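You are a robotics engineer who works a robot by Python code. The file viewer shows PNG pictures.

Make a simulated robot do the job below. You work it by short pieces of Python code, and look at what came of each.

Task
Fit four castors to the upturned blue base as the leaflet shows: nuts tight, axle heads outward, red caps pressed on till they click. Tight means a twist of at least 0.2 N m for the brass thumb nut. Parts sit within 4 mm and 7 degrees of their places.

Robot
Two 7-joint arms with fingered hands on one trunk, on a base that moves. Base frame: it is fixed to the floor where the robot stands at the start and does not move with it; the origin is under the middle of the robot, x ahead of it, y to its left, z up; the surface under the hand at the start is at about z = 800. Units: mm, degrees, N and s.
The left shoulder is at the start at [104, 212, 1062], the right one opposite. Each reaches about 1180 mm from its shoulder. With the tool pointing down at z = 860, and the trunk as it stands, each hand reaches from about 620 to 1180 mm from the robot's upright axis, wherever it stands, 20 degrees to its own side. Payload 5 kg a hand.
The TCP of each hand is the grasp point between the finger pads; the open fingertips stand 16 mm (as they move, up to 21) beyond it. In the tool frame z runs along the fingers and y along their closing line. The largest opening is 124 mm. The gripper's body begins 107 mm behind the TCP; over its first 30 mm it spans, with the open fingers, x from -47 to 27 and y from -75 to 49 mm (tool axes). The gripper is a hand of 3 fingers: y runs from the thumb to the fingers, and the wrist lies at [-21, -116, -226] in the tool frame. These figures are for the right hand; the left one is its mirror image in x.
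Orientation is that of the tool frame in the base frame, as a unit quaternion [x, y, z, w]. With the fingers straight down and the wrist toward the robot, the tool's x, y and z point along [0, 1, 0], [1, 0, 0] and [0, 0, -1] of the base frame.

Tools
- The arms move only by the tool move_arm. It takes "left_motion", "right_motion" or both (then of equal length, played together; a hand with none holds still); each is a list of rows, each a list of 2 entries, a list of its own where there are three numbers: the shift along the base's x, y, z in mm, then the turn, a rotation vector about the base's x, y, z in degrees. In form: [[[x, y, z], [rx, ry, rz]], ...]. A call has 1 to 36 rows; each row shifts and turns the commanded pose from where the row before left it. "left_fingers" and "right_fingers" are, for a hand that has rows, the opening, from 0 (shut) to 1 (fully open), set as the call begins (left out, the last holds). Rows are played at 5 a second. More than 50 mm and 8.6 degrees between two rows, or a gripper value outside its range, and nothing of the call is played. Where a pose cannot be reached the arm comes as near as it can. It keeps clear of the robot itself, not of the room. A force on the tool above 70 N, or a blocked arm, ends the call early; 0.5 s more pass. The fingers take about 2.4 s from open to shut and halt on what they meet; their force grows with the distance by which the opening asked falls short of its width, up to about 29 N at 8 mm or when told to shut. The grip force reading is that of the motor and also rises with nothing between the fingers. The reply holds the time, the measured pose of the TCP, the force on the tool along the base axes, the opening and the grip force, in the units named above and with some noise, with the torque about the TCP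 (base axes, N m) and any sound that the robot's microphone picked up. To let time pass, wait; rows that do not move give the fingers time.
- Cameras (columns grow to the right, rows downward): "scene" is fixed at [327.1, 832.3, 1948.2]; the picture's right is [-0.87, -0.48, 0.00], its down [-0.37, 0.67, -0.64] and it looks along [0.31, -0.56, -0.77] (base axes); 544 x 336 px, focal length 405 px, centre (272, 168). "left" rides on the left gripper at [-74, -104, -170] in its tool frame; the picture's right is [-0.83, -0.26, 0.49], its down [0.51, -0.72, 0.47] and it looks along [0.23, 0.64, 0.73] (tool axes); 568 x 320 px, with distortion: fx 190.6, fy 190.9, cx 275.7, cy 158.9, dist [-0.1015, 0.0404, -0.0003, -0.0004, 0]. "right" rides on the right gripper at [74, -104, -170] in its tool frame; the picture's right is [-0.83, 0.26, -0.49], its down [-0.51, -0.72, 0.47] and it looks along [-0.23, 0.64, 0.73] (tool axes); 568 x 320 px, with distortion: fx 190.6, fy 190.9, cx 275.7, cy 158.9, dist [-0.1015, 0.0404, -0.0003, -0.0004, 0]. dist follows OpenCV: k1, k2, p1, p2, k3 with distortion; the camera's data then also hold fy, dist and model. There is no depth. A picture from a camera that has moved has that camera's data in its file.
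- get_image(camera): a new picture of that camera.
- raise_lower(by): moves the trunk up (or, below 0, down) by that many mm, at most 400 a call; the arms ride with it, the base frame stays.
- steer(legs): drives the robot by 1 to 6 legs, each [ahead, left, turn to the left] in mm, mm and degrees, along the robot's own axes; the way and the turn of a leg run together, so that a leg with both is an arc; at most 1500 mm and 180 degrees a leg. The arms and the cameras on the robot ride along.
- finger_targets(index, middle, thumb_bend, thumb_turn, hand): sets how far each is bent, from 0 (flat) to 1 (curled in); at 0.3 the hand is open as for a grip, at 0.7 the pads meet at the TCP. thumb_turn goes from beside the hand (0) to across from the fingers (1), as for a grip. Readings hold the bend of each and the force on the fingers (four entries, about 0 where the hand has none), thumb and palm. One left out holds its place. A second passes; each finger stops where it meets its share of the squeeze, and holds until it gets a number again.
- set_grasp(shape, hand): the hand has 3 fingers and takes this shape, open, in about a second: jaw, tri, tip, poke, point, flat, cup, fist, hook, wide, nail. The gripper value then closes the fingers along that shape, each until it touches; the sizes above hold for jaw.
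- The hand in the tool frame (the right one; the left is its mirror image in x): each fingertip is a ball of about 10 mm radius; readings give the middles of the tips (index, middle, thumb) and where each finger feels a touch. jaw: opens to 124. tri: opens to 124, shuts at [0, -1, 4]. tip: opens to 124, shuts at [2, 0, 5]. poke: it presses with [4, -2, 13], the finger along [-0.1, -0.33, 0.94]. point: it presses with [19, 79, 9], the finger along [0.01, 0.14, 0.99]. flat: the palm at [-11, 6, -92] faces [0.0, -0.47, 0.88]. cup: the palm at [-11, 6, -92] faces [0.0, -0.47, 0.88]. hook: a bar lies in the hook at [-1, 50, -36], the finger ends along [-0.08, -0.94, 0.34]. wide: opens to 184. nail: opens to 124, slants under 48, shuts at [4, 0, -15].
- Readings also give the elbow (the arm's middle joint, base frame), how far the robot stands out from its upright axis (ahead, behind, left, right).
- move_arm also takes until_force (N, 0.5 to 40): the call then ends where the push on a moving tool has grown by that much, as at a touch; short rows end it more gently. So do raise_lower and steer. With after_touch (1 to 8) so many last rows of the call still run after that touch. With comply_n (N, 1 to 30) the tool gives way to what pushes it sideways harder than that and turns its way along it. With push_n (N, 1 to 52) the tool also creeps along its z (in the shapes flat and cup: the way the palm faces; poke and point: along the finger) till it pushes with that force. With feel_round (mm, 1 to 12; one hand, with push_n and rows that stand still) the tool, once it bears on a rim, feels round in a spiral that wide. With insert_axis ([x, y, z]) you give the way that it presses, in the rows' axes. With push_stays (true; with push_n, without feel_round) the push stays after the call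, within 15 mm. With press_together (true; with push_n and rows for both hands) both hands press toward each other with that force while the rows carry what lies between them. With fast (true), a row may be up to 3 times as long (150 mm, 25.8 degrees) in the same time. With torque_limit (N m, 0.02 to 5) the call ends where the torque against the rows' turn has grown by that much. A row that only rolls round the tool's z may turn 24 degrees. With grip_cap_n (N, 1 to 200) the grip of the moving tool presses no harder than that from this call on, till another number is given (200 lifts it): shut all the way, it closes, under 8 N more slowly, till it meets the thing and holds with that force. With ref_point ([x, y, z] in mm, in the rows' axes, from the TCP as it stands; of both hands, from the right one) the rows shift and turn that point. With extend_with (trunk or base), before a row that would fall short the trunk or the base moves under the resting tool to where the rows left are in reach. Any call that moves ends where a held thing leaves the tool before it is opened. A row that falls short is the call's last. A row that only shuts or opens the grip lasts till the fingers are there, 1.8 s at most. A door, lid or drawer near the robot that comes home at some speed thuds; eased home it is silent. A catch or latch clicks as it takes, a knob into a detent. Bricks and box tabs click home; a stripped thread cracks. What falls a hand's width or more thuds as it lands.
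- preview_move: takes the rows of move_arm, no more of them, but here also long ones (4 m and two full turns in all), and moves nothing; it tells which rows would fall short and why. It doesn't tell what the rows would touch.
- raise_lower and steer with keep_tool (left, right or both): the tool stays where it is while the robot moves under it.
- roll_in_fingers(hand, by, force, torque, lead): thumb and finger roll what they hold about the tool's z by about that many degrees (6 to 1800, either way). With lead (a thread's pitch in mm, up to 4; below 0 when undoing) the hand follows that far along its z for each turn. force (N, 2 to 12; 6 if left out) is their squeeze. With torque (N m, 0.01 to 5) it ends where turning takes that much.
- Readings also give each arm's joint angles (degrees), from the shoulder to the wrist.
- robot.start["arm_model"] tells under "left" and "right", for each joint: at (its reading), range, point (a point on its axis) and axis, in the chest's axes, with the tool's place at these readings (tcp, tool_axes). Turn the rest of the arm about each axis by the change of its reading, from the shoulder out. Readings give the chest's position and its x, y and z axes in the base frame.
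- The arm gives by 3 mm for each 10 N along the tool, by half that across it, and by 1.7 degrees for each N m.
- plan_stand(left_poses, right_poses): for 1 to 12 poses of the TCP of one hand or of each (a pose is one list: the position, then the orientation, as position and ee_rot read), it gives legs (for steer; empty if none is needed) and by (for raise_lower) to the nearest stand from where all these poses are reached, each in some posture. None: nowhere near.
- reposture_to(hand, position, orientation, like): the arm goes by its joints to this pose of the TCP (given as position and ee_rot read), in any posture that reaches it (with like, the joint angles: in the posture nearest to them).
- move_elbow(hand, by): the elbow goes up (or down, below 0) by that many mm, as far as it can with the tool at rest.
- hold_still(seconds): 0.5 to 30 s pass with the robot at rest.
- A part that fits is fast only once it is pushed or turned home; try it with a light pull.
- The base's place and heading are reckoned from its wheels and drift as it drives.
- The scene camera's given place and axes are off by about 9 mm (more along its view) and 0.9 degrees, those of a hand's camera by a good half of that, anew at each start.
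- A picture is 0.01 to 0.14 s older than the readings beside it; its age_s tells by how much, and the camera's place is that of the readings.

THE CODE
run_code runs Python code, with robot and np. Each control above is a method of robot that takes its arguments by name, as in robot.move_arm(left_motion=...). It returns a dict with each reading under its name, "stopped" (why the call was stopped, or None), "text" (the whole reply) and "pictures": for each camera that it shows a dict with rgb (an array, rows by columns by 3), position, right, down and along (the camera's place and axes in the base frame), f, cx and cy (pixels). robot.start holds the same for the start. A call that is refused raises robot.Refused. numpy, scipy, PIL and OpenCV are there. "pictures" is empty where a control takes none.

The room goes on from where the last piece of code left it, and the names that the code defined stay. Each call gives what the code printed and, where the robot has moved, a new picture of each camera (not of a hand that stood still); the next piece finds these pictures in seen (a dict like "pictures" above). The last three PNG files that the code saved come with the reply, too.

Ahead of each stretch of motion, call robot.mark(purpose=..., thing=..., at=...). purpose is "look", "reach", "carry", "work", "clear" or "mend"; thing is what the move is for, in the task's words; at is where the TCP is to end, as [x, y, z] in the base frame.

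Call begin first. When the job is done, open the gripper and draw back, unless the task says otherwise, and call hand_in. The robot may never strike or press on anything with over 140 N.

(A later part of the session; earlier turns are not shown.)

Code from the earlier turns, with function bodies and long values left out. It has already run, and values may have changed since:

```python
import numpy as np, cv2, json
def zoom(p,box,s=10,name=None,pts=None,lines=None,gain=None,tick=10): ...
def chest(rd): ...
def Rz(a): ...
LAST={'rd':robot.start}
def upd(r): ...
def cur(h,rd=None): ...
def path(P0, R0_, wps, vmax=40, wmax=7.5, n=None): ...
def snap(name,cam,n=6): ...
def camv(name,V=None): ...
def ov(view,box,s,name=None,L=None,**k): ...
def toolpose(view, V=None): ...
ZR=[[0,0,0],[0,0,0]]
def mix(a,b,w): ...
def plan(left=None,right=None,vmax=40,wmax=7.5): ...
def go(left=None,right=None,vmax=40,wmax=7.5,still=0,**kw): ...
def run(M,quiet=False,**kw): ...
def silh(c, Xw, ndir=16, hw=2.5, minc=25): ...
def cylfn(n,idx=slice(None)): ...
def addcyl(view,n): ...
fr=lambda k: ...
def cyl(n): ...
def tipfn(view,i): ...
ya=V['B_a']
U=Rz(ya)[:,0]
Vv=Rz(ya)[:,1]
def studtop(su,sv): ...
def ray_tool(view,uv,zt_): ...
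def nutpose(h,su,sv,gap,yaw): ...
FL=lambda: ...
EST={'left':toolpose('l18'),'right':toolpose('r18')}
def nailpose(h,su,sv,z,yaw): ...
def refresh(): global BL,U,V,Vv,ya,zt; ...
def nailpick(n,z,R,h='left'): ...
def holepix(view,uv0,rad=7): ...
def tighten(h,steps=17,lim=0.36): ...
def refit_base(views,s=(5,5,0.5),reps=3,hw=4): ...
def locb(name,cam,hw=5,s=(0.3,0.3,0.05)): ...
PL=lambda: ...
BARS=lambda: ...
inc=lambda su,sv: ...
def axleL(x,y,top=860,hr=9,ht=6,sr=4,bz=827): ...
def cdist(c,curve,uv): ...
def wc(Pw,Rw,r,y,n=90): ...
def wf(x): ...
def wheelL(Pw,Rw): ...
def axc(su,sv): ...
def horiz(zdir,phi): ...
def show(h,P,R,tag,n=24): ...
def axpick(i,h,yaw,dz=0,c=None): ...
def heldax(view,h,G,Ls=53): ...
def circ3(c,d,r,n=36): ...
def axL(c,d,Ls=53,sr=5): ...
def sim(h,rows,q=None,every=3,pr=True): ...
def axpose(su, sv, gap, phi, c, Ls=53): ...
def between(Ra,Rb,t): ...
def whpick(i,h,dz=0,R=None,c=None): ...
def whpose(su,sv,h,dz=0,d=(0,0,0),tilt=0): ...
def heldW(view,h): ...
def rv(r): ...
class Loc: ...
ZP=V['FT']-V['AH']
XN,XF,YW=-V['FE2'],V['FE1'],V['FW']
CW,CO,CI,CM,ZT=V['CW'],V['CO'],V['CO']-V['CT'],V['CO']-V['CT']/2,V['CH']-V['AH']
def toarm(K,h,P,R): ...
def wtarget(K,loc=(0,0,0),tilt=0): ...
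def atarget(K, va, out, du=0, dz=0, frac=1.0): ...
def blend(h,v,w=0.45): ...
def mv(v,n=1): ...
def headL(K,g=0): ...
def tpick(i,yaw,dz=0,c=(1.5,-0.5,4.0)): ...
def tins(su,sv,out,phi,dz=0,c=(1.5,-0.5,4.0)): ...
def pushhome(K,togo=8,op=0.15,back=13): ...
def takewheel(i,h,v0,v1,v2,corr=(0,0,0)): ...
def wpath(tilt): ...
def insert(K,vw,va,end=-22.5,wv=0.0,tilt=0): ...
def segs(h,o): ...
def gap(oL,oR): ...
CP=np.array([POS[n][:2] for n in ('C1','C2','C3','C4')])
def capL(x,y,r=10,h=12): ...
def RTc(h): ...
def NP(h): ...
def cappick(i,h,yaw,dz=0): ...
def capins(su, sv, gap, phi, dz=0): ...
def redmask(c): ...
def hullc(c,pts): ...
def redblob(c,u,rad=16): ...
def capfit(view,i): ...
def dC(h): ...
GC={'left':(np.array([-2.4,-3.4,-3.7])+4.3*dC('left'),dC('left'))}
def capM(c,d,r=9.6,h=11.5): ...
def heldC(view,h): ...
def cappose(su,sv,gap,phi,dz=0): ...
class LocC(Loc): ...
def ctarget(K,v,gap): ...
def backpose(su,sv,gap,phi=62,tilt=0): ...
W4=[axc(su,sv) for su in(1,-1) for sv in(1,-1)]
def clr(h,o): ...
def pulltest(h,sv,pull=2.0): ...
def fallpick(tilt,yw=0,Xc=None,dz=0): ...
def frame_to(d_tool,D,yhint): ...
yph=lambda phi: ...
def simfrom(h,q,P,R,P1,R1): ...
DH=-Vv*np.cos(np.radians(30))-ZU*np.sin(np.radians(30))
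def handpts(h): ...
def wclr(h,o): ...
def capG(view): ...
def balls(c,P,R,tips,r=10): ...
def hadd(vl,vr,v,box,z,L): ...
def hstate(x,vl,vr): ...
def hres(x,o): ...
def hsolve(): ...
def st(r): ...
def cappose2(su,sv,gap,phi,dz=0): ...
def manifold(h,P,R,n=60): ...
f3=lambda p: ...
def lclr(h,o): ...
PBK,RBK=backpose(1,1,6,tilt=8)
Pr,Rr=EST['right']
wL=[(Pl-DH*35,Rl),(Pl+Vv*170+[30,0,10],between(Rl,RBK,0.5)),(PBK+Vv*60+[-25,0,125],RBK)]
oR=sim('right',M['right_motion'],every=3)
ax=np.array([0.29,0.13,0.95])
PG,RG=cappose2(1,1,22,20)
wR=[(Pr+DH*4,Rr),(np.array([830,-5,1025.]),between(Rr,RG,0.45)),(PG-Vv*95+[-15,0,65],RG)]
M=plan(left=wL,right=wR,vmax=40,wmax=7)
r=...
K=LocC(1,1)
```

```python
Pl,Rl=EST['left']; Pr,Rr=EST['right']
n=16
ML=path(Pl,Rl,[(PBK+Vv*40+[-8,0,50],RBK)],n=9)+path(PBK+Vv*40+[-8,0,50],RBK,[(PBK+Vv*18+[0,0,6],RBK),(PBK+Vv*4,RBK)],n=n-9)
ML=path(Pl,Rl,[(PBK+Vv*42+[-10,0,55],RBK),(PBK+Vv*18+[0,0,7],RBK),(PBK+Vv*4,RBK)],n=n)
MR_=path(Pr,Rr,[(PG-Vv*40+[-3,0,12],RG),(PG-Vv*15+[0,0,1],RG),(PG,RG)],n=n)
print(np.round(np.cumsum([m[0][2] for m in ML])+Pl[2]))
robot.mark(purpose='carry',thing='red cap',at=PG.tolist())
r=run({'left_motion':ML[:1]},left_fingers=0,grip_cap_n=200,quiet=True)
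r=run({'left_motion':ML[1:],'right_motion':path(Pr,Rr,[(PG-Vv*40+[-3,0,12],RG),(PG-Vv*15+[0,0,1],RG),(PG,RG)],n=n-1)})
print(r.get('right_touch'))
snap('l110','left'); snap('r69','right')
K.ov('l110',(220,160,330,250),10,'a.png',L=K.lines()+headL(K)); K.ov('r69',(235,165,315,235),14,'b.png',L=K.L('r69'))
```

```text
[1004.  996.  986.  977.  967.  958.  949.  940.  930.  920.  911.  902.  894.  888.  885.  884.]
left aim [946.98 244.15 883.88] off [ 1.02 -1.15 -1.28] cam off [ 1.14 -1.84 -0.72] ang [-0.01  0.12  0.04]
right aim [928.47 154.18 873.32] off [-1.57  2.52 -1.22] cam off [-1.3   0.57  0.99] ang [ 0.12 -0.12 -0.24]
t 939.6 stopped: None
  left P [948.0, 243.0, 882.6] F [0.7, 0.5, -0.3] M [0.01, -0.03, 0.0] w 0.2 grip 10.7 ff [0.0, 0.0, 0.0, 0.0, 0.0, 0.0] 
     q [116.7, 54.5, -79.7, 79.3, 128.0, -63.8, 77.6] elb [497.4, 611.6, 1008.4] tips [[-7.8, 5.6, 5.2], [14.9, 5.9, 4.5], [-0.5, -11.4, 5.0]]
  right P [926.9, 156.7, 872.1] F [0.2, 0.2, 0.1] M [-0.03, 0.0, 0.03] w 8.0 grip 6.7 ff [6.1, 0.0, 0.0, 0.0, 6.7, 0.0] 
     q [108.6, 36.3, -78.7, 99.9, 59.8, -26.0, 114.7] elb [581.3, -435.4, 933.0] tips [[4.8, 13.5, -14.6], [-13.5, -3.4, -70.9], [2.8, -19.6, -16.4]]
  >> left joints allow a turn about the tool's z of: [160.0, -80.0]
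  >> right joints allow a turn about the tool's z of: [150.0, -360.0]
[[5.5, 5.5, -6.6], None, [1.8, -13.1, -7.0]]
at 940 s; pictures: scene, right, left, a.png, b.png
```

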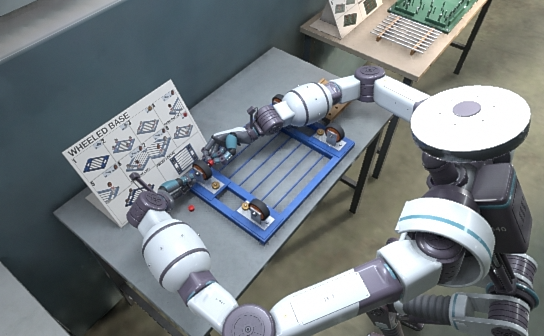

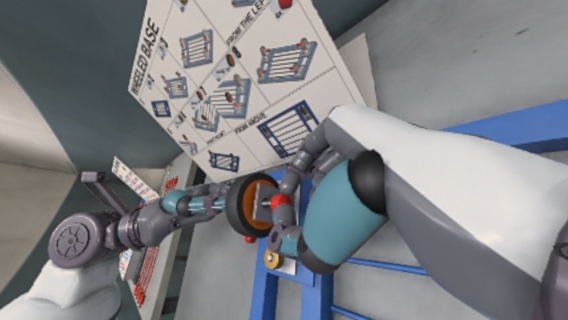

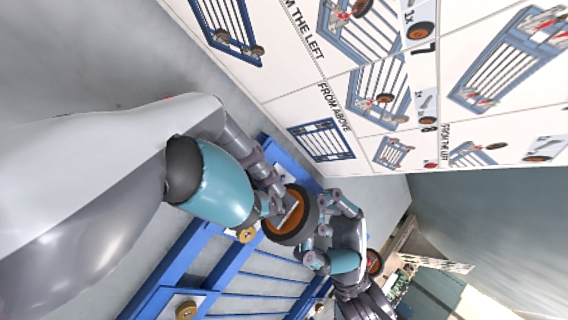

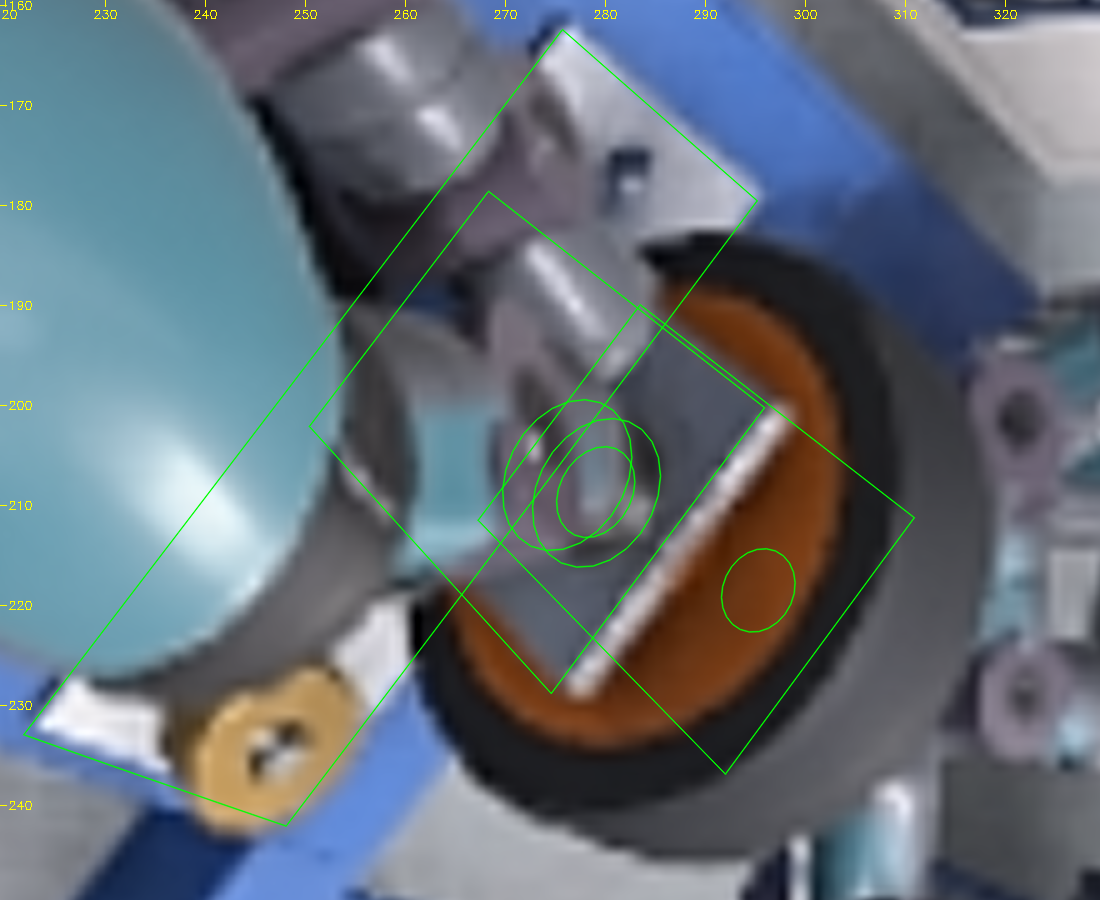

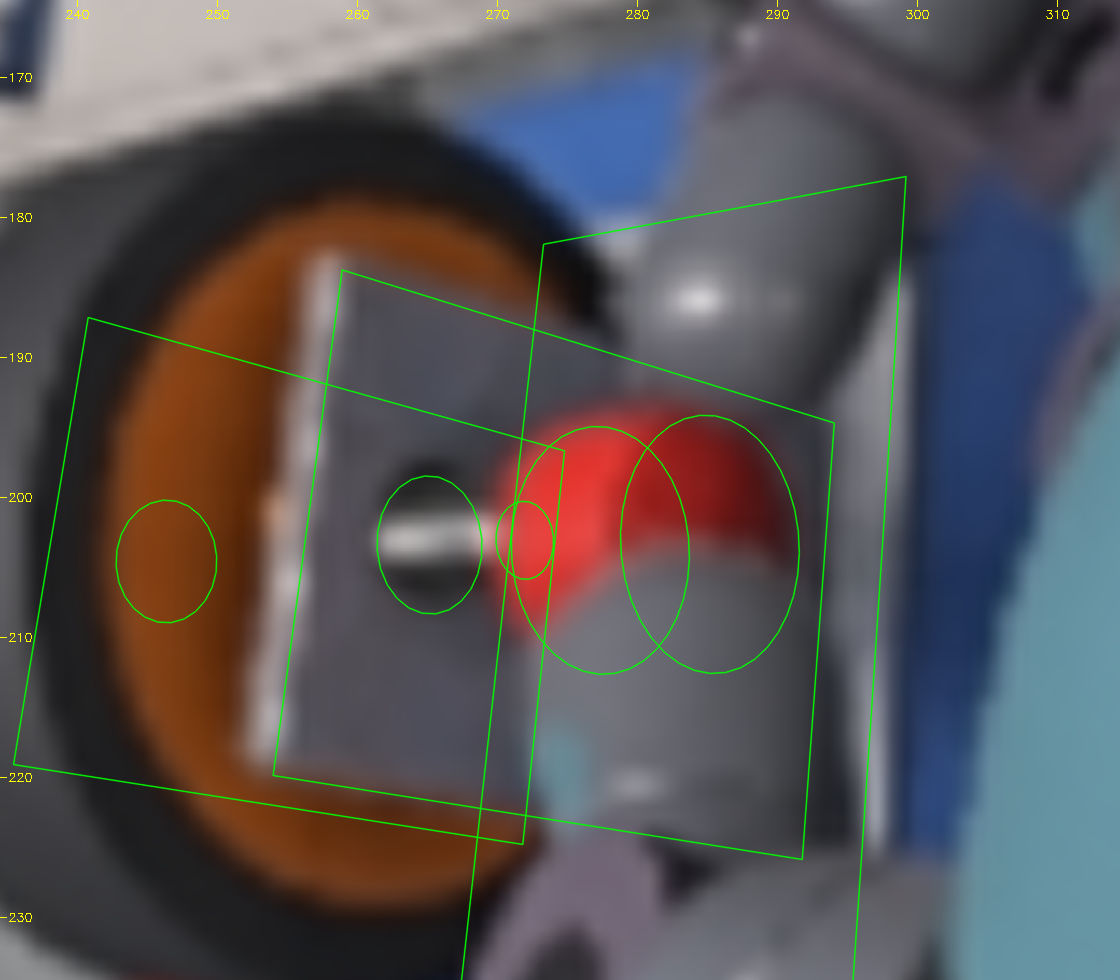

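```python
CR=9.7
K=LocC(1,1)
K.add('r69',(235,165),14,[('p',[CW,-CO,ZT],(345,258)),('p',[-CW,-CO,ZT],(277,772)),('p',[CW,-CI,ZT],(310,252),0.5),('p',[-CW,-CI,ZT],(245,765),0.5),
 ('l',[[CW,-CO,ZP],[CW,-CO,ZT]],[(450,288),(540,316)]),('l',[[-CW,-CO,ZP],[-CW,-CO,ZT]],[(400,790),(500,806)]),('p',[0,-CO,0],(432,538),0.5),('l',[[XN,-YW,ZP],[XF,-YW,ZP]],[(913,330),(887,830)],0.5),
 ('cap',11.5,[(610,520),(640,435),(700,402),(765,450),(790,540)]),('cap',0,[(490,540),(515,455),(560,420),(515,630)])])
K.add('r68',(245,180),20,[('p',[CW,-CO,ZT],(212,248),0.5),('p',[-CW,-CO,ZT],(155,722),0.5),('p',[0,-CO,0],(297,500),0.5),('cap',11.5,[(665,460),(690,350),(770,280),(880,320),(930,450)]),('cap',0,[(495,480),(520,370),(580,315),(540,600)])])
K.solve(); K.rep('r69'); print(K.gc())
K.ov('r69',(245,175,305,228),18,'a.png',L=K.L('r69'))
print((ctarget(K,'r69',3)[0]-toolpose('r69')[0])@Rz(ya), toolpose('r69')[0]-EST['right'][0])
```

```text
cost 10.8 n 40 {'at': [-0.0, -29.8, -0.6], 'rightt': [0.23, 3.07, -1.89], 'rightr': [0.24, 0.06, 0.02]}
rim minus tip u,v,z; slopes [-1.51 -6.98  0.21  0.33  1.76] sd [0.53 1.43 0.94 1.37 1.06] tip [ -0.  -29.8  -0.6]
(array([ 6.1 , -3.5 , -0.01]), array([0.31, 0.12, 0.94]))
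[ 1.6   4.16 -0.5 ] [-1.01  0.47  0.66]
at 940 s; pictures: a.png
```

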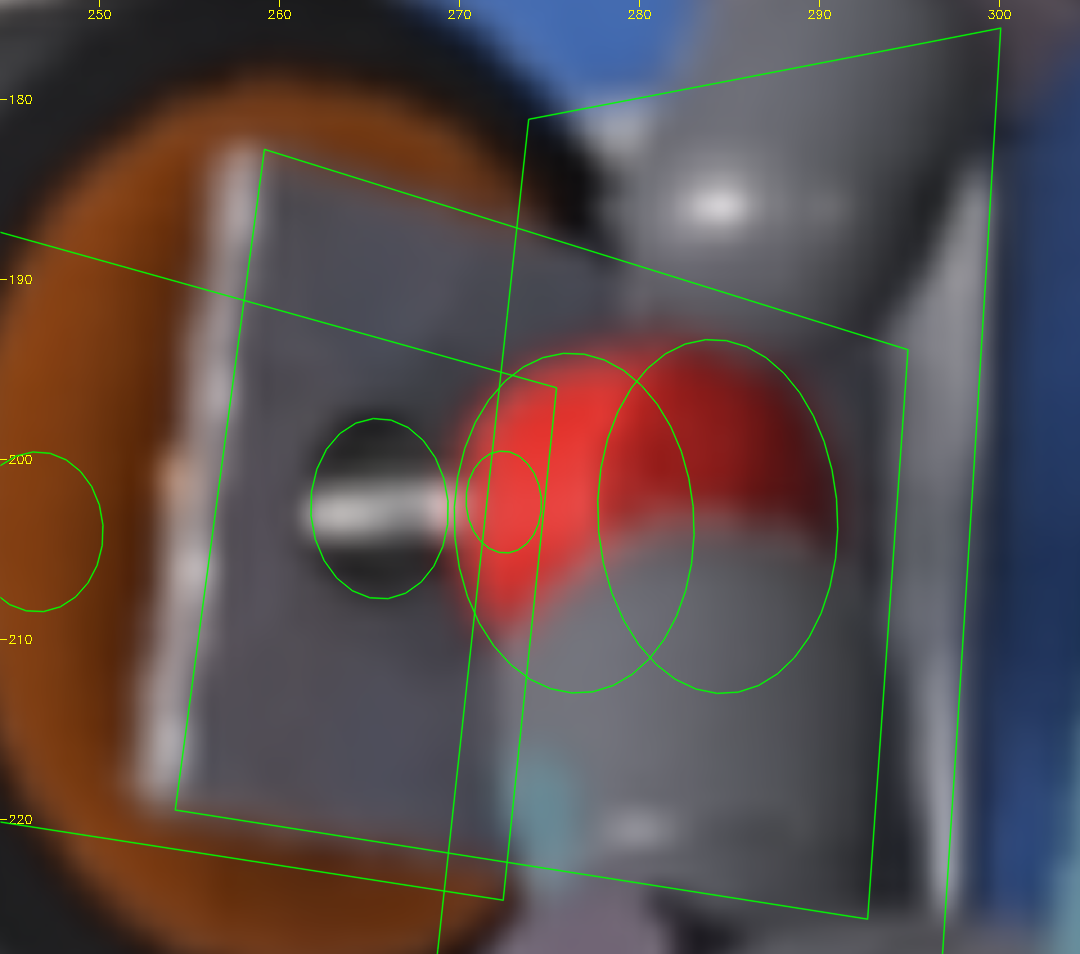

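```python
robot.mark(purpose='work',thing='red cap',at=(EST['right'][0]+Vv*16).tolist())
r=run({'left_motion':mv(-Vv*4,2)+[ZR]*2},left_fingers=0,until_force=4,quiet=True); print(r['left_finger_force'],r['left_fingertips'],r['left_ft_force'])
r=run({'left_motion':[ZR]*6},push_n=9,push_stays=True); print(r.get('left_touch'))
PA=EST['right'][0].copy()
r=run({'right_motion':mv(Vv*5+U*1.6+np.array([0,0,-0.2]),3)},until_force=3,quiet=True); print(r['stopped'],r['right_ft_force'],(EST['right'][0]-PA)@Rz(ya))
r=run({'right_motion':[ZR]*6},right_fingers=0,grip_cap_n=20,push_n=9,feel_round=3,insert_axis=(Vv).tolist())
print(r.get('right_touch'),(EST['right'][0]-PA)@Rz(ya))
snap('r70','right'); K.view('r70'); K.ov('r70',(245,170,310,230),16,'a.png',L=K.L('r70')); print(K.cstate('r70'))
```

```text
28.8 [[-11.6, 3.9, 4.0], [16.6, 2.1, 3.1], [-0.5, -3.6, 1.6]] [0.0, 0.1, 0.0]
left aim [946.52 239.45 883.85] off [-2.22 -5.75 -0.85] cam off [-2.15 -4.01 -0.27] ang [ 0.03  0.03 -0.03]
t 942.4 stopped: None
  left P [944.3, 233.7, 883.0] F [0.2, 10.1, 2.6] M [-0.06, 0.03, -0.04] w 0.2 grip 28.9 ff [0.0, 0.1, 0.0, 0.0, 0.0, 0.1] 
     q [116.4, 54.3, -79.5, 80.3, 127.4, -63.0, 78.6] elb [493.8, 609.1, 1009.7] tips [[-11.6, 3.9, 4.0], [14.6, 1.9, 3.4], [-0.2, -2.6, 1.9]]
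  >> left joints allow a turn about the tool's z of: [170.0, -80.0]
None
None [0.8, 0.1, -0.2] [ 1.28  5.02 -0.21]
right aim [930.3  159.04 873.35] off [ 0.   12.76  0.55] cam off [ 3.15 11.96  0.87] ang [ 0.11  0.09 -0.36]
t 947.7 stopped: stopped in row 6 (right hand): it sank and bears again, or is held from two sides; the commanded pose is now the measured one
  right P [930.3, 171.8, 873.9] F [0.1, -2.7, 0.7] M [0.02, -0.01, -0.03] w 8.6 grip 19.8 ff [17.2, 0.0, 0.0, 0.1, 18.8, 0.0] 
     q [107.9, 34.4, -77.5, 98.7, 58.6, -27.2, 115.3] elb [587.4, -418.4, 926.7] tips [[4.9, 12.0, -14.4], [-13.5, -3.4, -70.9], [2.0, -20.2, -15.9]]
  >> right joints allow a turn about the tool's z of: [150.0, -360.0]
  >> the right tool went since the first touch: [1.5, 9.4, 1.7]
  >> heard: snap
  >> stopped in row 6 (right hand): it sank and bears again, or is held from two sides; the commanded pose is now the measured one
[[4.9, 5.9, -5.9], None, [1.3, -13.1, -7.2]] [ 0.64 17.46  0.5 ]
[1.78 9.94 0.54 0.54 1.76]
at 948 s; pictures: scene, right, left, a.png
```

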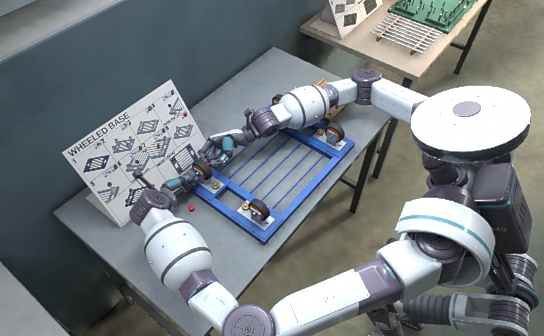

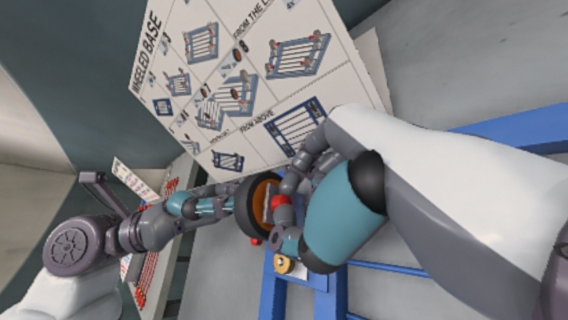

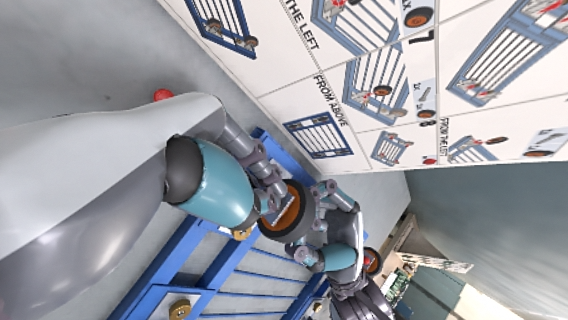

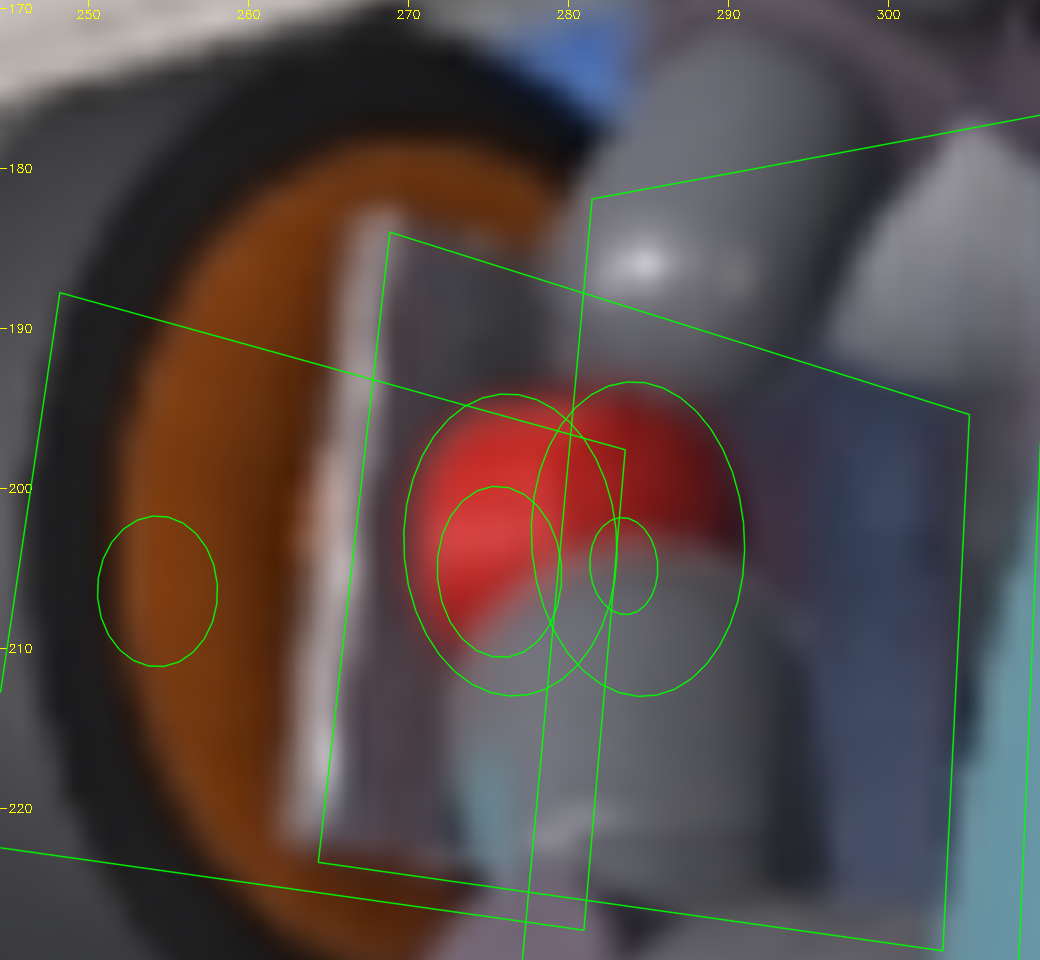

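```python
def trypull(h,sv,want=1.8):
    o=-sv*Vv; k=h+'_motion'; tot=0
    for d in (1.3,0.7,0.7,0.7):
        r=run({k:mv(o*d,1)+[ZR]*3},quiet=True); tot+=d; F=np.array(r[h+'_mean force']); heard=[l for l in r['text'].split('\n') if 'heard' in l]
        print('drew',round(tot,1),'pull',round(-F@o,1),F,heard)
        if heard: return r,False
        if -F@o>want: break
    ok=-F@o>want
    r=run({k:mv(np.clip(F*0.22,-1.5,1.5),1)+[ZR]*3},quiet=True); print('eased',r[h+'_mean force'],[l for l in r['text'].split('\n') if 'heard' in l])
    return r,ok
robot.mark(purpose='work',thing='red cap',at=(EST['right'][0]-Vv*2).tolist())
r,ok=trypull('right',1); print(ok)
```

```text
drew 1.3 pull -1.9 [-0.46 -1.86  1.97] []
drew 2.0 pull -0.4 [-0.9  -0.29  0.13] []
drew 2.7 pull -0.0 [-1.    0.16  0.63] []
drew 3.4 pull 0.8 [-0.91  0.94  1.54] []
eased [-0.11, -0.53, 0.49] []
False
at 954 s; pictures: scene
```

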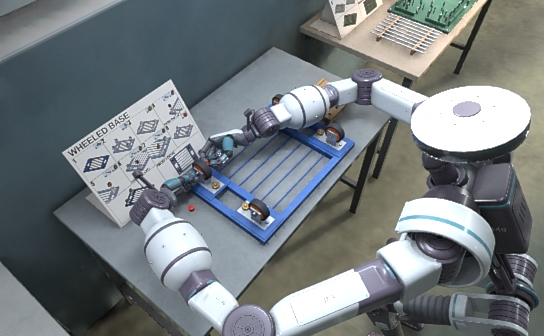

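```python
for d in (0.9,0.6):
    r=run({'right_motion':mv(-Vv*d,1)+[ZR]*3},quiet=True); F=np.array(r['right_mean force']); print(d,'pull',round(F@Vv,1),F,r['right_position'],r['left_mean force'],r.get('right_touch'),[l for l in r['text'].split('\n') if 'heard' in l])
    if F@Vv>1.8: break
snap('r71','right'); K.view('r71'); K.ov('r71',(245,170,310,230),16,'a.png',L=[]); print(K.cstate('r71'))
```

```text
0.9 pull 1.4 [ 0.93  1.28 -0.23] [930.2, 170.1, 874.8] [1.96, 8.64, 4.17] [[6.2, 5.8, -6.4], None, [2.0, -12.6, -6.4]] []
0.6 pull 2.7 [0.76 2.58 0.24] [930.4, 168.5, 873.4] [1.48, 8.8, 4.16] [[7.2, 5.0, -6.8], None, [2.5, -12.5, -4.6]] []
[-0.74  7.18 -1.44  0.5   1.61]
at 958 s; pictures: scene, a.png
```

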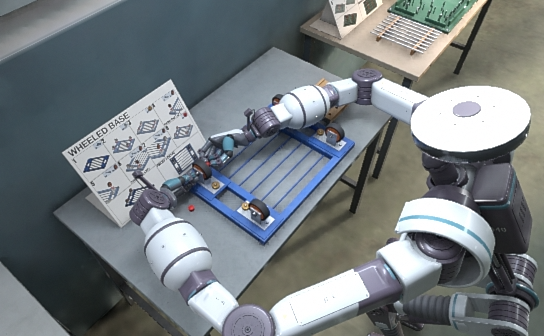

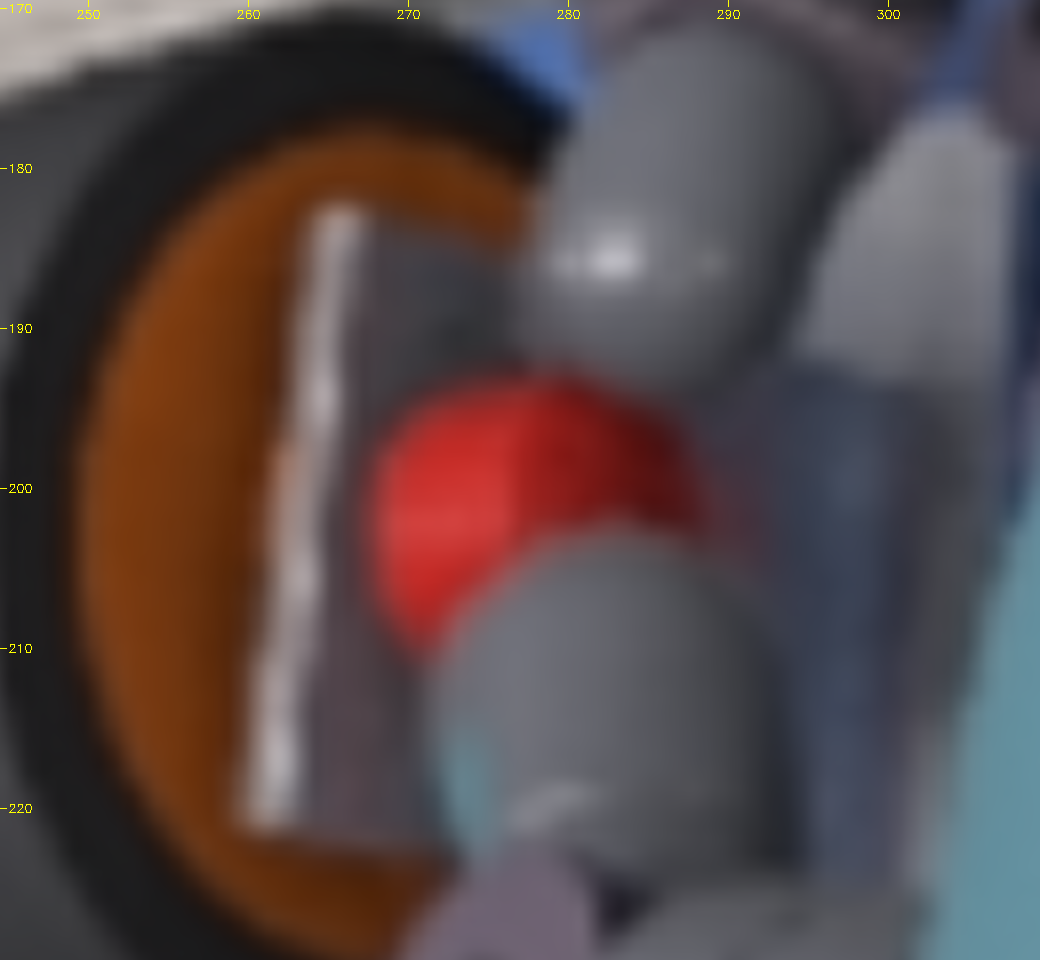

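```python
r=run({'right_motion':mv(Vv*2,2)+[ZR]*2},quiet=True); print(r['right_ft_force'])
robot.mark(purpose='clear',thing='red cap',at=(EST['right'][0]-Vv*60).tolist())
r=run({'right_motion':[ZR]*5},right_fingers=0.3)
print(r.get('right_touch'))
snap('r72','right'); zoom(camv('r72'),(240,160,320,240),12,'a.png',gain=True)
cp,cR=chest(LAST['rd'])
for i in (0,1):
  for yw in (30,45,60,75):
    P,R=cappick(i,'right',ya+yw); a=simfrom('right',np.array(LAST['rd']['right_joint angles']),*EST['right'],P,R)
    t=np.linspace(0,1,30)[:,None]; A_=a[2][3]+t*(a[2][5]-a[2][3])
    print(i,yw,np.round(a[0]),'e',round(a[1],1),'mg',round(a[3]),np.round(a[2][3]),np.round(a[2][5]),'leaflet',lclr('right',[(P,R,a[0],a[2])]),'hand-wheel',wclr('right',[(P,R,a[0],a[2])]),'fore',[round(np.linalg.norm(A_-w,axis=1).min()-38) for w in W4])
for yw in (-10,-25,-40):
    P,R=cappick(1,'left',ya+yw); a=simfrom('left',np.array(LAST['rd']['left_joint angles']),*EST['left'],P,R)
    print('L',yw,np.round(a[0]),'e',round(a[1],1),'mg',round(a[3]),np.round(a[2][3]),np.round(a[2][5]),'leaflet',lclr('left',[(P,R,a[0],a[2])]),'hand-wheel',wclr('left',[(P,R,a[0],a[2])]))
```

```text
[-3.2, -1.5, 1.1]
right aim [931.22 169.73 873.81] off [0.18 0.37 0.29] cam off [-0.2   1.47  1.87] ang [ 0.09 -0.09  0.1 ]
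t 965.5 stopped: None
  right P [931.4, 170.1, 874.1] F [0.4, -0.4, -0.1] M [0.0, -0.01, -0.02] w 36.9 grip 0.0 ff [0.0, 0.1, 0.1, 0.1, 0.0, 0.2] 
     q [107.7, 34.5, -77.4, 98.8, 58.8, -27.2, 115.0] elb [586.1, -425.0, 925.8] tips [[4.0, 29.2, -13.5], [-13.4, -3.5, -56.8], [2.6, -28.5, -16.0]]
  >> right joints allow a turn about the tool's z of: [150.0, -360.0]
None
0 30 [ 138.   -6. -109.   75.   62.  -73.   64.] e 0.3 mg 17 [ 660.  -96. 1135.] [ 787.  313. 1022.] leaflet [82] hand-wheel [82] fore [197, 311, 141, 236]
0 45 [ 139.   -2. -109.   79.   62.  -62.   53.] e 0.2 mg 21 [ 664. -128. 1141.] [ 788.  280. 1022.] leaflet [87] hand-wheel [68] fore [183, 301, 139, 234]
0 60 [ 139.    1. -109.   82.   64.  -52.   40.] e 0.1 mg 24 [ 666. -157. 1141.] [ 799.  249. 1022.] leaflet [93] hand-wheel [53] fore [166, 288, 143, 229]
0 75 [ 137.    4. -108.   82.   70.  -44.   21.] e 0.1 mg 27 [ 669. -182. 1130.] [ 817.  221. 1022.] leaflet [100] hand-wheel [39] fore [148, 268, 155, 216]
1 30 [ 134.  -15. -109.   53.   66.  -68.   52.] e 0.5 mg 8 [ 644.  -22. 1104.] [ 855.  359. 1022.] leaflet [33] hand-wheel [107] fore [180, 334, 158, 240]
1 45 [ 135.  -11. -109.   59.   67.  -58.   41.] e 0.3 mg 12 [ 655.  -58. 1112.] [ 856.  326. 1022.] leaflet [38] hand-wheel [92] fore [165, 315, 165, 230]
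1 60 [ 135.   -7. -108.   62.   71.  -49.   27.] e 0.2 mg 16 [ 662.  -88. 1111.] [ 867.  295. 1022.] leaflet [44] hand-wheel [81] fore [147, 296, 174, 217]
1 75 [ 133.   -4. -104.   62.   78.  -43.    5.] e 0.2 mg 19 [ 667. -112. 1095.] [ 885.  267. 1022.] leaflet [51] hand-wheel [75] fore [129, 271, 187, 196]
L -10 [129.  54. -97.  96.  56. -58.  27.] e 0.3 mg 41 [ 504.  607. 1065.] [ 855.  340. 1022.] leaflet [28] hand-wheel [80]
L -25 [125.  56. -91.  94.  65. -51.   5.] e 0.2 mg 45 [ 489.  619. 1046.] [ 857.  373. 1022.] leaflet [31] hand-wheel [68]
L -40 [120.  57. -84.  91.  79. -49. -20.] e 0.2 mg 50 [ 482.  623. 1026.] [ 867.  404. 1022.] leaflet [36] hand-wheel [65]
at 966 s; pictures: scene, right, a.png
```

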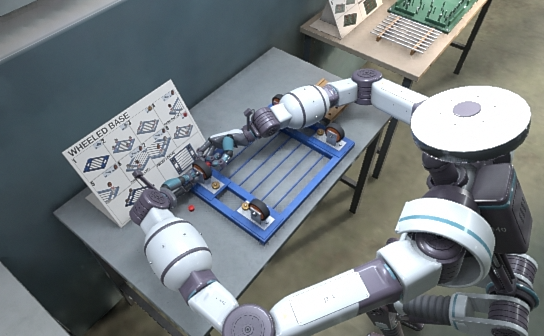

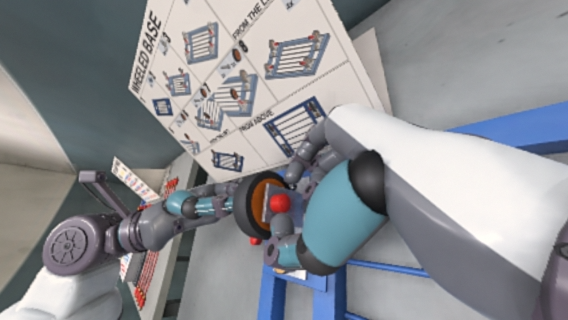

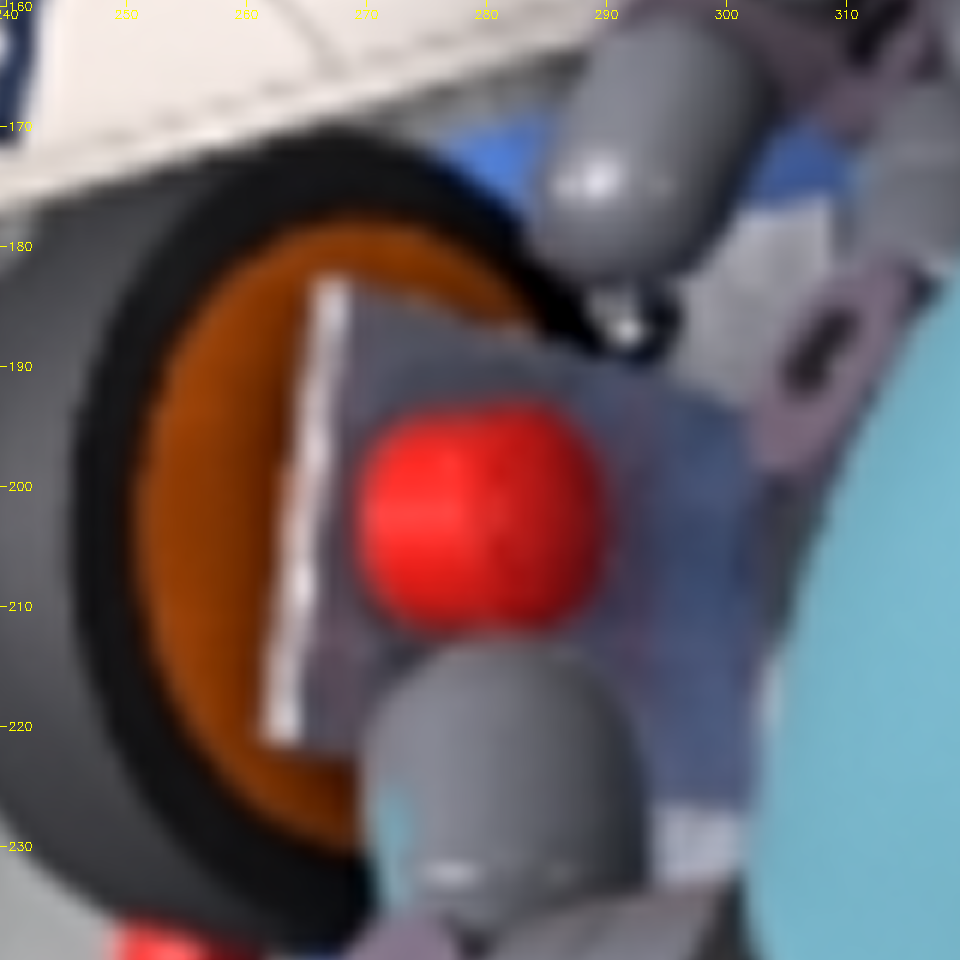

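```python
GC['right']=(GC['left'][0]*[-1,1,1]+[1.3,0,0.3],dC('right'))
PBK,RBK=backpose(-1,1,8,tilt=8); PC,RC=cappick(0,'right',ya+55)
Pl,Rl=EST['left']; Pr,Rr=EST['right']
wL=[(Pl+Vv*25+[0,0,3],Rl),(Pl+Vv*55-U*70+[0,0,40],RBK),(PBK+Vv*45+U*40+[0,0,30],RBK),(PBK+Vv*14+[0,0,2],RBK),(PBK,RBK)]
wR=[(Pr-Vv*30,Rr),(Pr-Vv*45+[-15,0,65],between(Rr,RC,0.15)),(np.array([895,190,1000.]),between(Rr,RC,0.6)),(PC+[-3,-8,125],between(Rr,RC,0.97)),(PC+[0,0,40],RC)]
M=plan(left=wL,right=wR,vmax=40,wmax=7.5)
oL=sim('left',M['left_motion'],every=4); oR=sim('right',M['right_motion'],every=2); print([gap(a,b) for a,b in zip(oL,oR)],wclr('left',oL),wclr('right',oR),clr('right',oR),lclr('left',oL),lclr('right',oR),sep='\n')
```

```text
0 [947. 244. 884.] q [116.  54. -79.  79. 128. -64.  78.] e 0.2 elb [ 494.  611. 1007.] wr [ 912.  464. 1007.] tip [937. 187. 876.]
4 [918. 289. 911.] q [117.  60. -78.  82. 129. -67.  77.] e 0.4 elb [ 460.  638. 1019.] wr [ 883.  509. 1034.] tip [908. 232. 903.]
8 [852. 310. 923.] q [117.  68. -77.  93. 130. -66.  79.] e 0.3 elb [ 399.  673. 1028.] wr [ 818.  530. 1045.] tip [842. 253. 915.]
12 [780. 322. 918.] q [115.  77. -78. 103. 131. -63.  79.] e 0.3 elb [ 332.  700. 1036.] wr [ 746.  542. 1041.] tip [770. 265. 910.]
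16 [716. 314. 897.] q [112.  84. -79. 113. 131. -58.  79.] e 0.5 elb [ 277.  713. 1044.] wr [ 681.  534. 1020.] tip [706. 257. 889.]
19 [700. 286. 884.] q [111.  84. -80. 117. 129. -54.  81.] e 0.1 elb [ 276.  714. 1042.] wr [ 666.  507. 1006.] tip [690. 230. 876.]
0 [928. 148. 874.] q [108.  37. -78. 100.  61. -26. 113.] e 0.5 elb [ 577. -441.  934.] wr [820. -71. 946.] tip [926. 204. 861.]
2 [913. 128. 916.] q [117.  40. -82. 102.  71. -30. 101.] e 0.0 elb [ 579. -461.  994.] wr [ 818.  -88. 1011.] tip [907. 181. 894.]
4 [905. 128. 955.] q [125.  39. -84. 102.  78. -38.  88.] e 0.0 elb [ 590. -453. 1046.] wr [ 821.  -77. 1081.] tip [896. 176. 923.]
6 [900. 143. 978.] q [131.  35. -85. 100.  81. -45.  77.] e 0.9 elb [ 605. -428. 1086.] wr [ 823.  -45. 1133.] tip [890. 182. 937.]
8 [896. 165. 994.] q [135.  30. -87.  97.  82. -51.  68.] e 0.8 elb [ 621. -391. 1123.] wr [ 821.    1. 1174.] tip [888. 195. 945.]
10 [ 895.  190. 1000.] q [139.  25. -89.  94.  81. -56.  60.] e 0.7 elb [ 634. -348. 1155.] wr [ 816.   53. 1200.] tip [890. 209. 945.]
12 [899. 225. 990.] q [142.  18. -92.  90.  79. -59.  52.] e 0.8 elb [ 646. -292. 1178.] wr [ 811.  118. 1204.] tip [899. 233. 932.]
14 [908. 267. 963.] q [143.  10. -96.  85.  75. -61.  45.] e 0.0 elb [ 655. -225. 1188.] wr [ 806.  192. 1183.] tip [913. 265. 905.]
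16 [914. 293. 925.] q [ 144.    3. -101.   82.   71.  -62.   39.] e 0.9 elb [ 656. -174. 1188.] wr [ 796.  245. 1146.] tip [926. 281. 870.]
18 [916. 300. 860.] q [ 140.    2. -104.   82.   65.  -59.   41.] e 0.9 elb [ 663. -159. 1158.] wr [ 794.  257. 1080.] tip [930. 286. 806.]
19 [917. 300. 842.] q [ 139.    1. -105.   81.   64.  -59.   41.] e 0.3 elb [ 665. -156. 1149.] wr [ 794.  259. 1062.] tip [931. 286. 788.]
[28, 56, 78, 92, 97, 98, 98, 97, 97, 97, 99, 99, 99, 101, 106, 117, 108, 87, 57, 38]
[40, 54, 65, 76, 84, 88, 92, 96, 103, 112, 121, 111, 102, 95, 89, 80, 68, 56, 46, 38]
[34, 47, 54, 62, 66, 70, 74, 79, 83, 88, 90, 89, 87, 83, 76, 71, 67, 61, 61, 58]
[-27, -13, 5, 22, 31, 37, 42, 47, 50, 52, 52, 49, 45, 40, 38, 37, 34, 30, 32, 37]
[57, 59, 67, 83, 103, 123, 139, 152, 167, 182, 197, 211, 226, 239, 251, 260, 266, 269, 269, 268]
[38, 47, 73, 93, 106, 119, 132, 144, 155, 165, 173, 178, 180, 179, 176, 167, 157, 140, 122, 113]
at 966 s; pictures: none, as the robot has not moved
```

```python
a=simfrom('right',oR[-1][2],*wR[-1],PC,RC); g=gap(oL[-1],(PC,RC,a[0],a[2])); print('gap at pick',g)
for nm,o_,h in (('L',oL[-1],'left'),('R',(PC,RC,a[0],a[2]),'right')): print(nm,[(np.round(s[0]).tolist(),np.round(s[1]).tolist()) for s in segs(h,o_)])
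if g>15:
    robot.mark(purpose='reach',thing='red cap',at=PC.tolist())
    r=run(M,right_fingers=0.27)
    snap('r73','right'); snap('l111','left'); print(CP[0],capfit('r73',0))
    ov('r73',(200,120,340,260),8,'a.png',L=capL(*CP[0],r=9.6,h=11.5))
    K=LocC(-1,1); K.ov('l111',(220,160,330,250),10,'b.png',L=K.lines()+headL(K))
```

```text
gap at pick 9
L [([276.0, 714.0, 1042.0], [666.0, 507.0, 1006.0]), ([666.0, 507.0, 1006.0], [716.0, 374.0, 896.0]), ([716.0, 374.0, 896.0], [700.0, 286.0, 884.0]), ([690.0, 468.0, 989.0], [743.0, 432.0, 1033.0])]
R [([668.0, -152.0, 1128.0], [794.0, 259.0, 1022.0]), ([794.0, 259.0, 1022.0], [895.0, 322.0, 887.0]), ([895.0, 322.0, 887.0], [917.0, 300.0, 802.0]), ([807.0, 283.0, 981.0], [753.0, 317.0, 937.0])]
at 966 s; pictures: none, as the robot has not moved
```

```python
wL=[(Pl+Vv*25+[0,0,3],Rl),(Pl+Vv*70-U*70+[0,0,35],RBK),(PBK+Vv*115-U*15+[0,0,20],RBK)]
M=plan(left=wL,right=wR,vmax=40,wmax=7.5)
oL=sim('left',M['left_motion'],every=30); oR=sim('right',M['right_motion'],pr=False); gs=[gap(a_,b_) for a_,b_ in zip(oL,oR)]; print(gs)
g=gap(oL[-1],(PC,RC,a[0],a[2])); print('gap at pick',g)
if g>35 and min(gs[1:])>35:
    robot.mark(purpose='reach',thing='red cap',at=PC.tolist())
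    r=run(M,right_fingers=0.27)
    snap('r73','right'); snap('l111','left'); print(CP[0],capfit('r73',0))
    ov('r73',(200,120,340,260),8,'a.png',L=capL(*CP[0],r=9.6,h=11.5))
```

```text
0 [947. 244. 884.] q [116.  54. -79.  79. 128. -64.  78.] e 0.1 elb [ 494.  611. 1007.] wr [ 912.  464. 1007.] tip [937. 187. 876.]
19 [706. 402. 904.] q [112.  89. -78. 106. 136. -66.  69.] e 0.1 elb [ 240.  719. 1054.] wr [ 671.  622. 1026.] tip [696. 346. 896.]
[28, 56, 79, 95, 103, 107, 110, 113, 114, 115, 117, 115, 111, 107, 108, 114, 118, 93, 73, 64]
gap at pick 46
left aim [705.93 402.23 903.76] off [ 2.37 -6.13 -0.86] cam off [ 1.35 -7.01 -0.62] ang [-0.01  0.03  0.04]
right aim [916.69 299.98 842.37] off [ 2.61 -1.28 -3.67] cam off [ 3.8  -0.52 -2.97] ang [ 0.16 -0.03  0.02]
t 970.8 stopped: None
  left P [708.3, 396.1, 902.9] F [-0.4, -0.5, -0.3] M [-0.01, -0.02, -0.04] w 0.2 grip 28.6 ff [0.1, 0.1, 0.1, 0.1, 0.0, 0.1] 
     q [109.5, 88.1, -76.0, 106.2, 135.9, -65.4, 69.8] elb [242.6, 715.3, 1055.1] tips [[-11.6, 3.9, 4.0], [14.6, 1.1, 2.6], [1.0, -3.0, 1.7]]
  right P [919.3, 298.7, 838.7] F [0.1, -0.1, 0.4] M [0.01, 0.02, 0.03] w 33.4 grip 0.1 ff [0.0, 0.1, 0.0, 0.1, 0.0, 0.0] 
     q [138.4, 1.1, -105.0, 80.8, 63.4, -58.6, 41.2] elb [667.8, -155.9, 1143.7] tips [[3.6, 26.8, -14.0], [-13.4, -3.5, -56.8], [3.0, -27.0, -15.7]]
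  >> left joints allow a turn about the tool's z of: [40.0, -90.0]
  >> right joints allow a turn about the tool's z of: [100.0, -100.0]
cap 0 [0.17 0.24] area ratio 0.89
[912.66 303.19] [912.84 303.43]
at 971 s; pictures: scene, right, left, a.png
```

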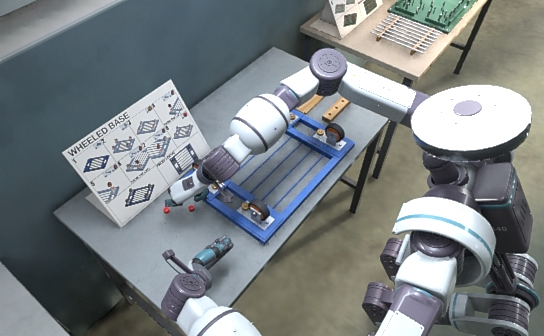

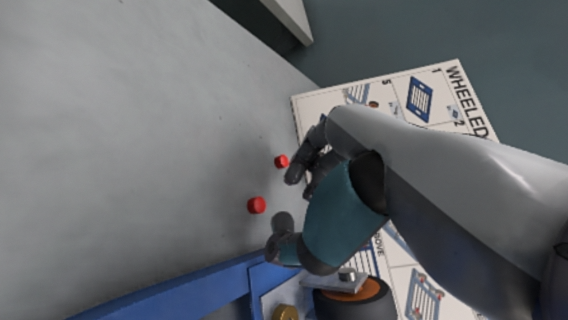

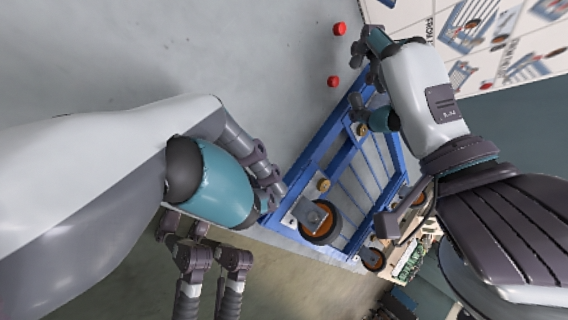

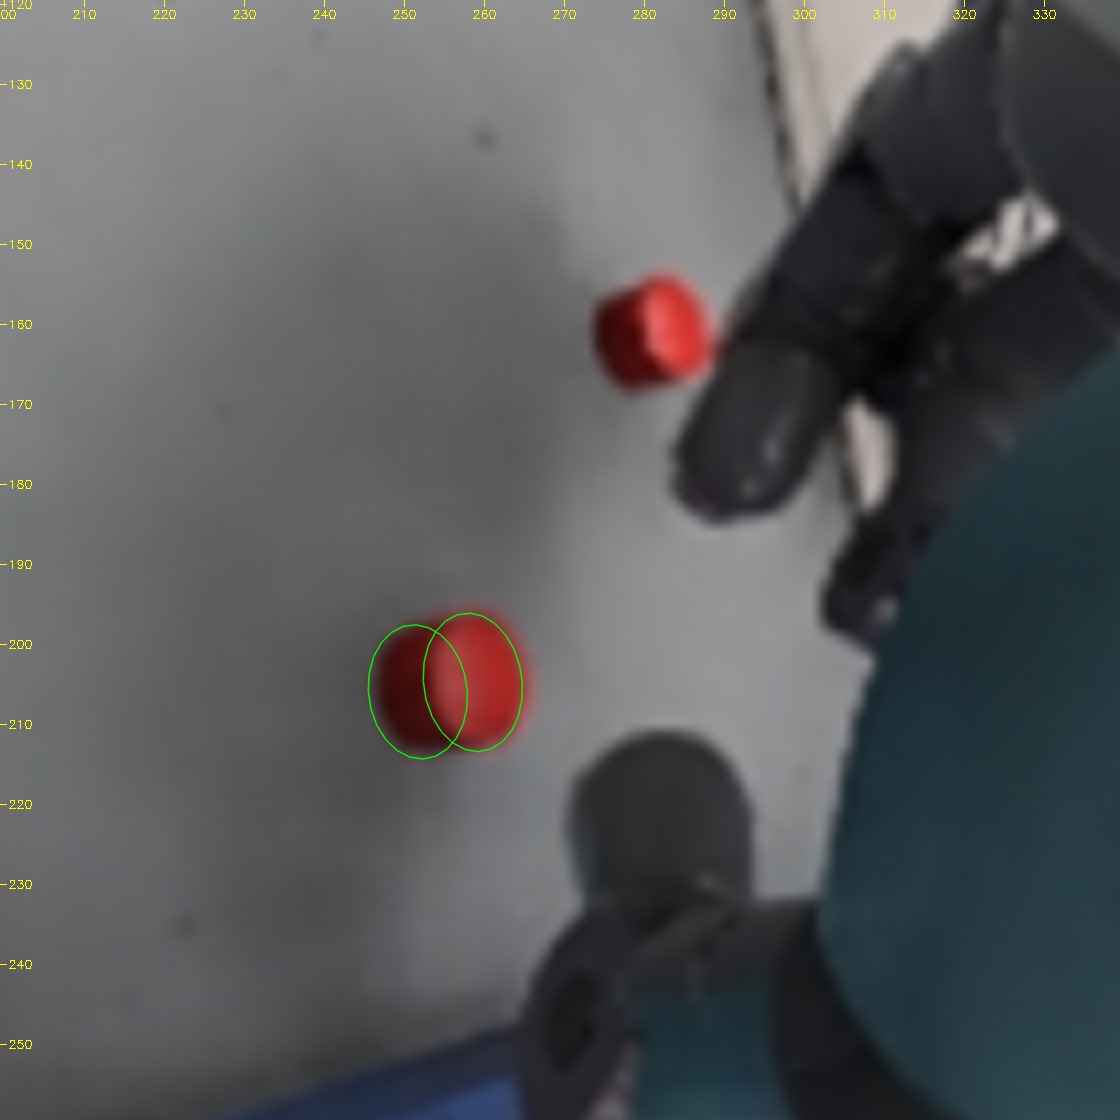

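```python
CP[0]=capfit('r73',0)
for h,v in (('right','r73'),('left','l111')):
    m=mix(toolpose(v),cur(h,LAST['rd']),0.4); print(h,m[0]-EST[h][0]); EST[h]=mix(EST[h],m,0.9)
PC,RC=cappick(0,'right',ya+55); PC=PC+RC[:,1]*1.5
robot.mark(purpose='reach',thing='red cap',at=PC.tolist())
r=go(right=[(PC+[0,0,10],RC)],vmax=20,quiet=True)
r=go(right=[(PC,RC)],vmax=4,until_force=3)
snap('r74','right'); ov('r74',(235,160,325,240),11,'a.png',L=capL(*CP[0],r=9.6,h=11.5)+capM(*heldC('r74','right'),r=9.6))
P,R=toolpose('r74'); xy=capfit('r74',0); print(R.T@(np.r_[xy,801]-P))
```

```text
cap 0 [0.17 0.24] area ratio 0.89
right [ 2.38 -0.7  -2.51]
left [ 1.42 -4.9  -0.56]
right aim [917.93 301.28 802.37] off [-2.33  0.72 10.43] cam off [-1.56  0.22 10.11] ang [ 0.15  0.01 -0.06]
t 973.0 stopped: stopped in row 3 (right hand): the force on the tool changed by as much as was asked; the commanded pose now lies on the row's line, as far along as the tool got
  right P [915.6, 302.0, 812.8] F [0.7, 0.3, 0.6] M [0.0, 0.01, 0.01] w 34.2 grip 0.1 ff [0.0, 0.0, 0.0, 0.0, 0.9, 0.1] 
     q [136.5, 0.8, -105.6, 81.1, 61.0, -58.4, 42.7] elb [665.4, -151.8, 1127.6] tips [[3.6, 26.8, -14.0], [-13.4, -3.5, -56.8], [3.0, -27.0, -15.7]]
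  >> right joints allow a turn about the tool's z of: [100.0, -100.0]
  >> stopped in row 3 (right hand): the force on the tool changed by as much as was asked; the commanded pose now lies on the row's line, as far along as the tool got
cap 0 [-1.7   0.05] area ratio 0.81
[ 8.75 -2.36  9.01]
at 974 s; pictures: scene, right, a.png
```

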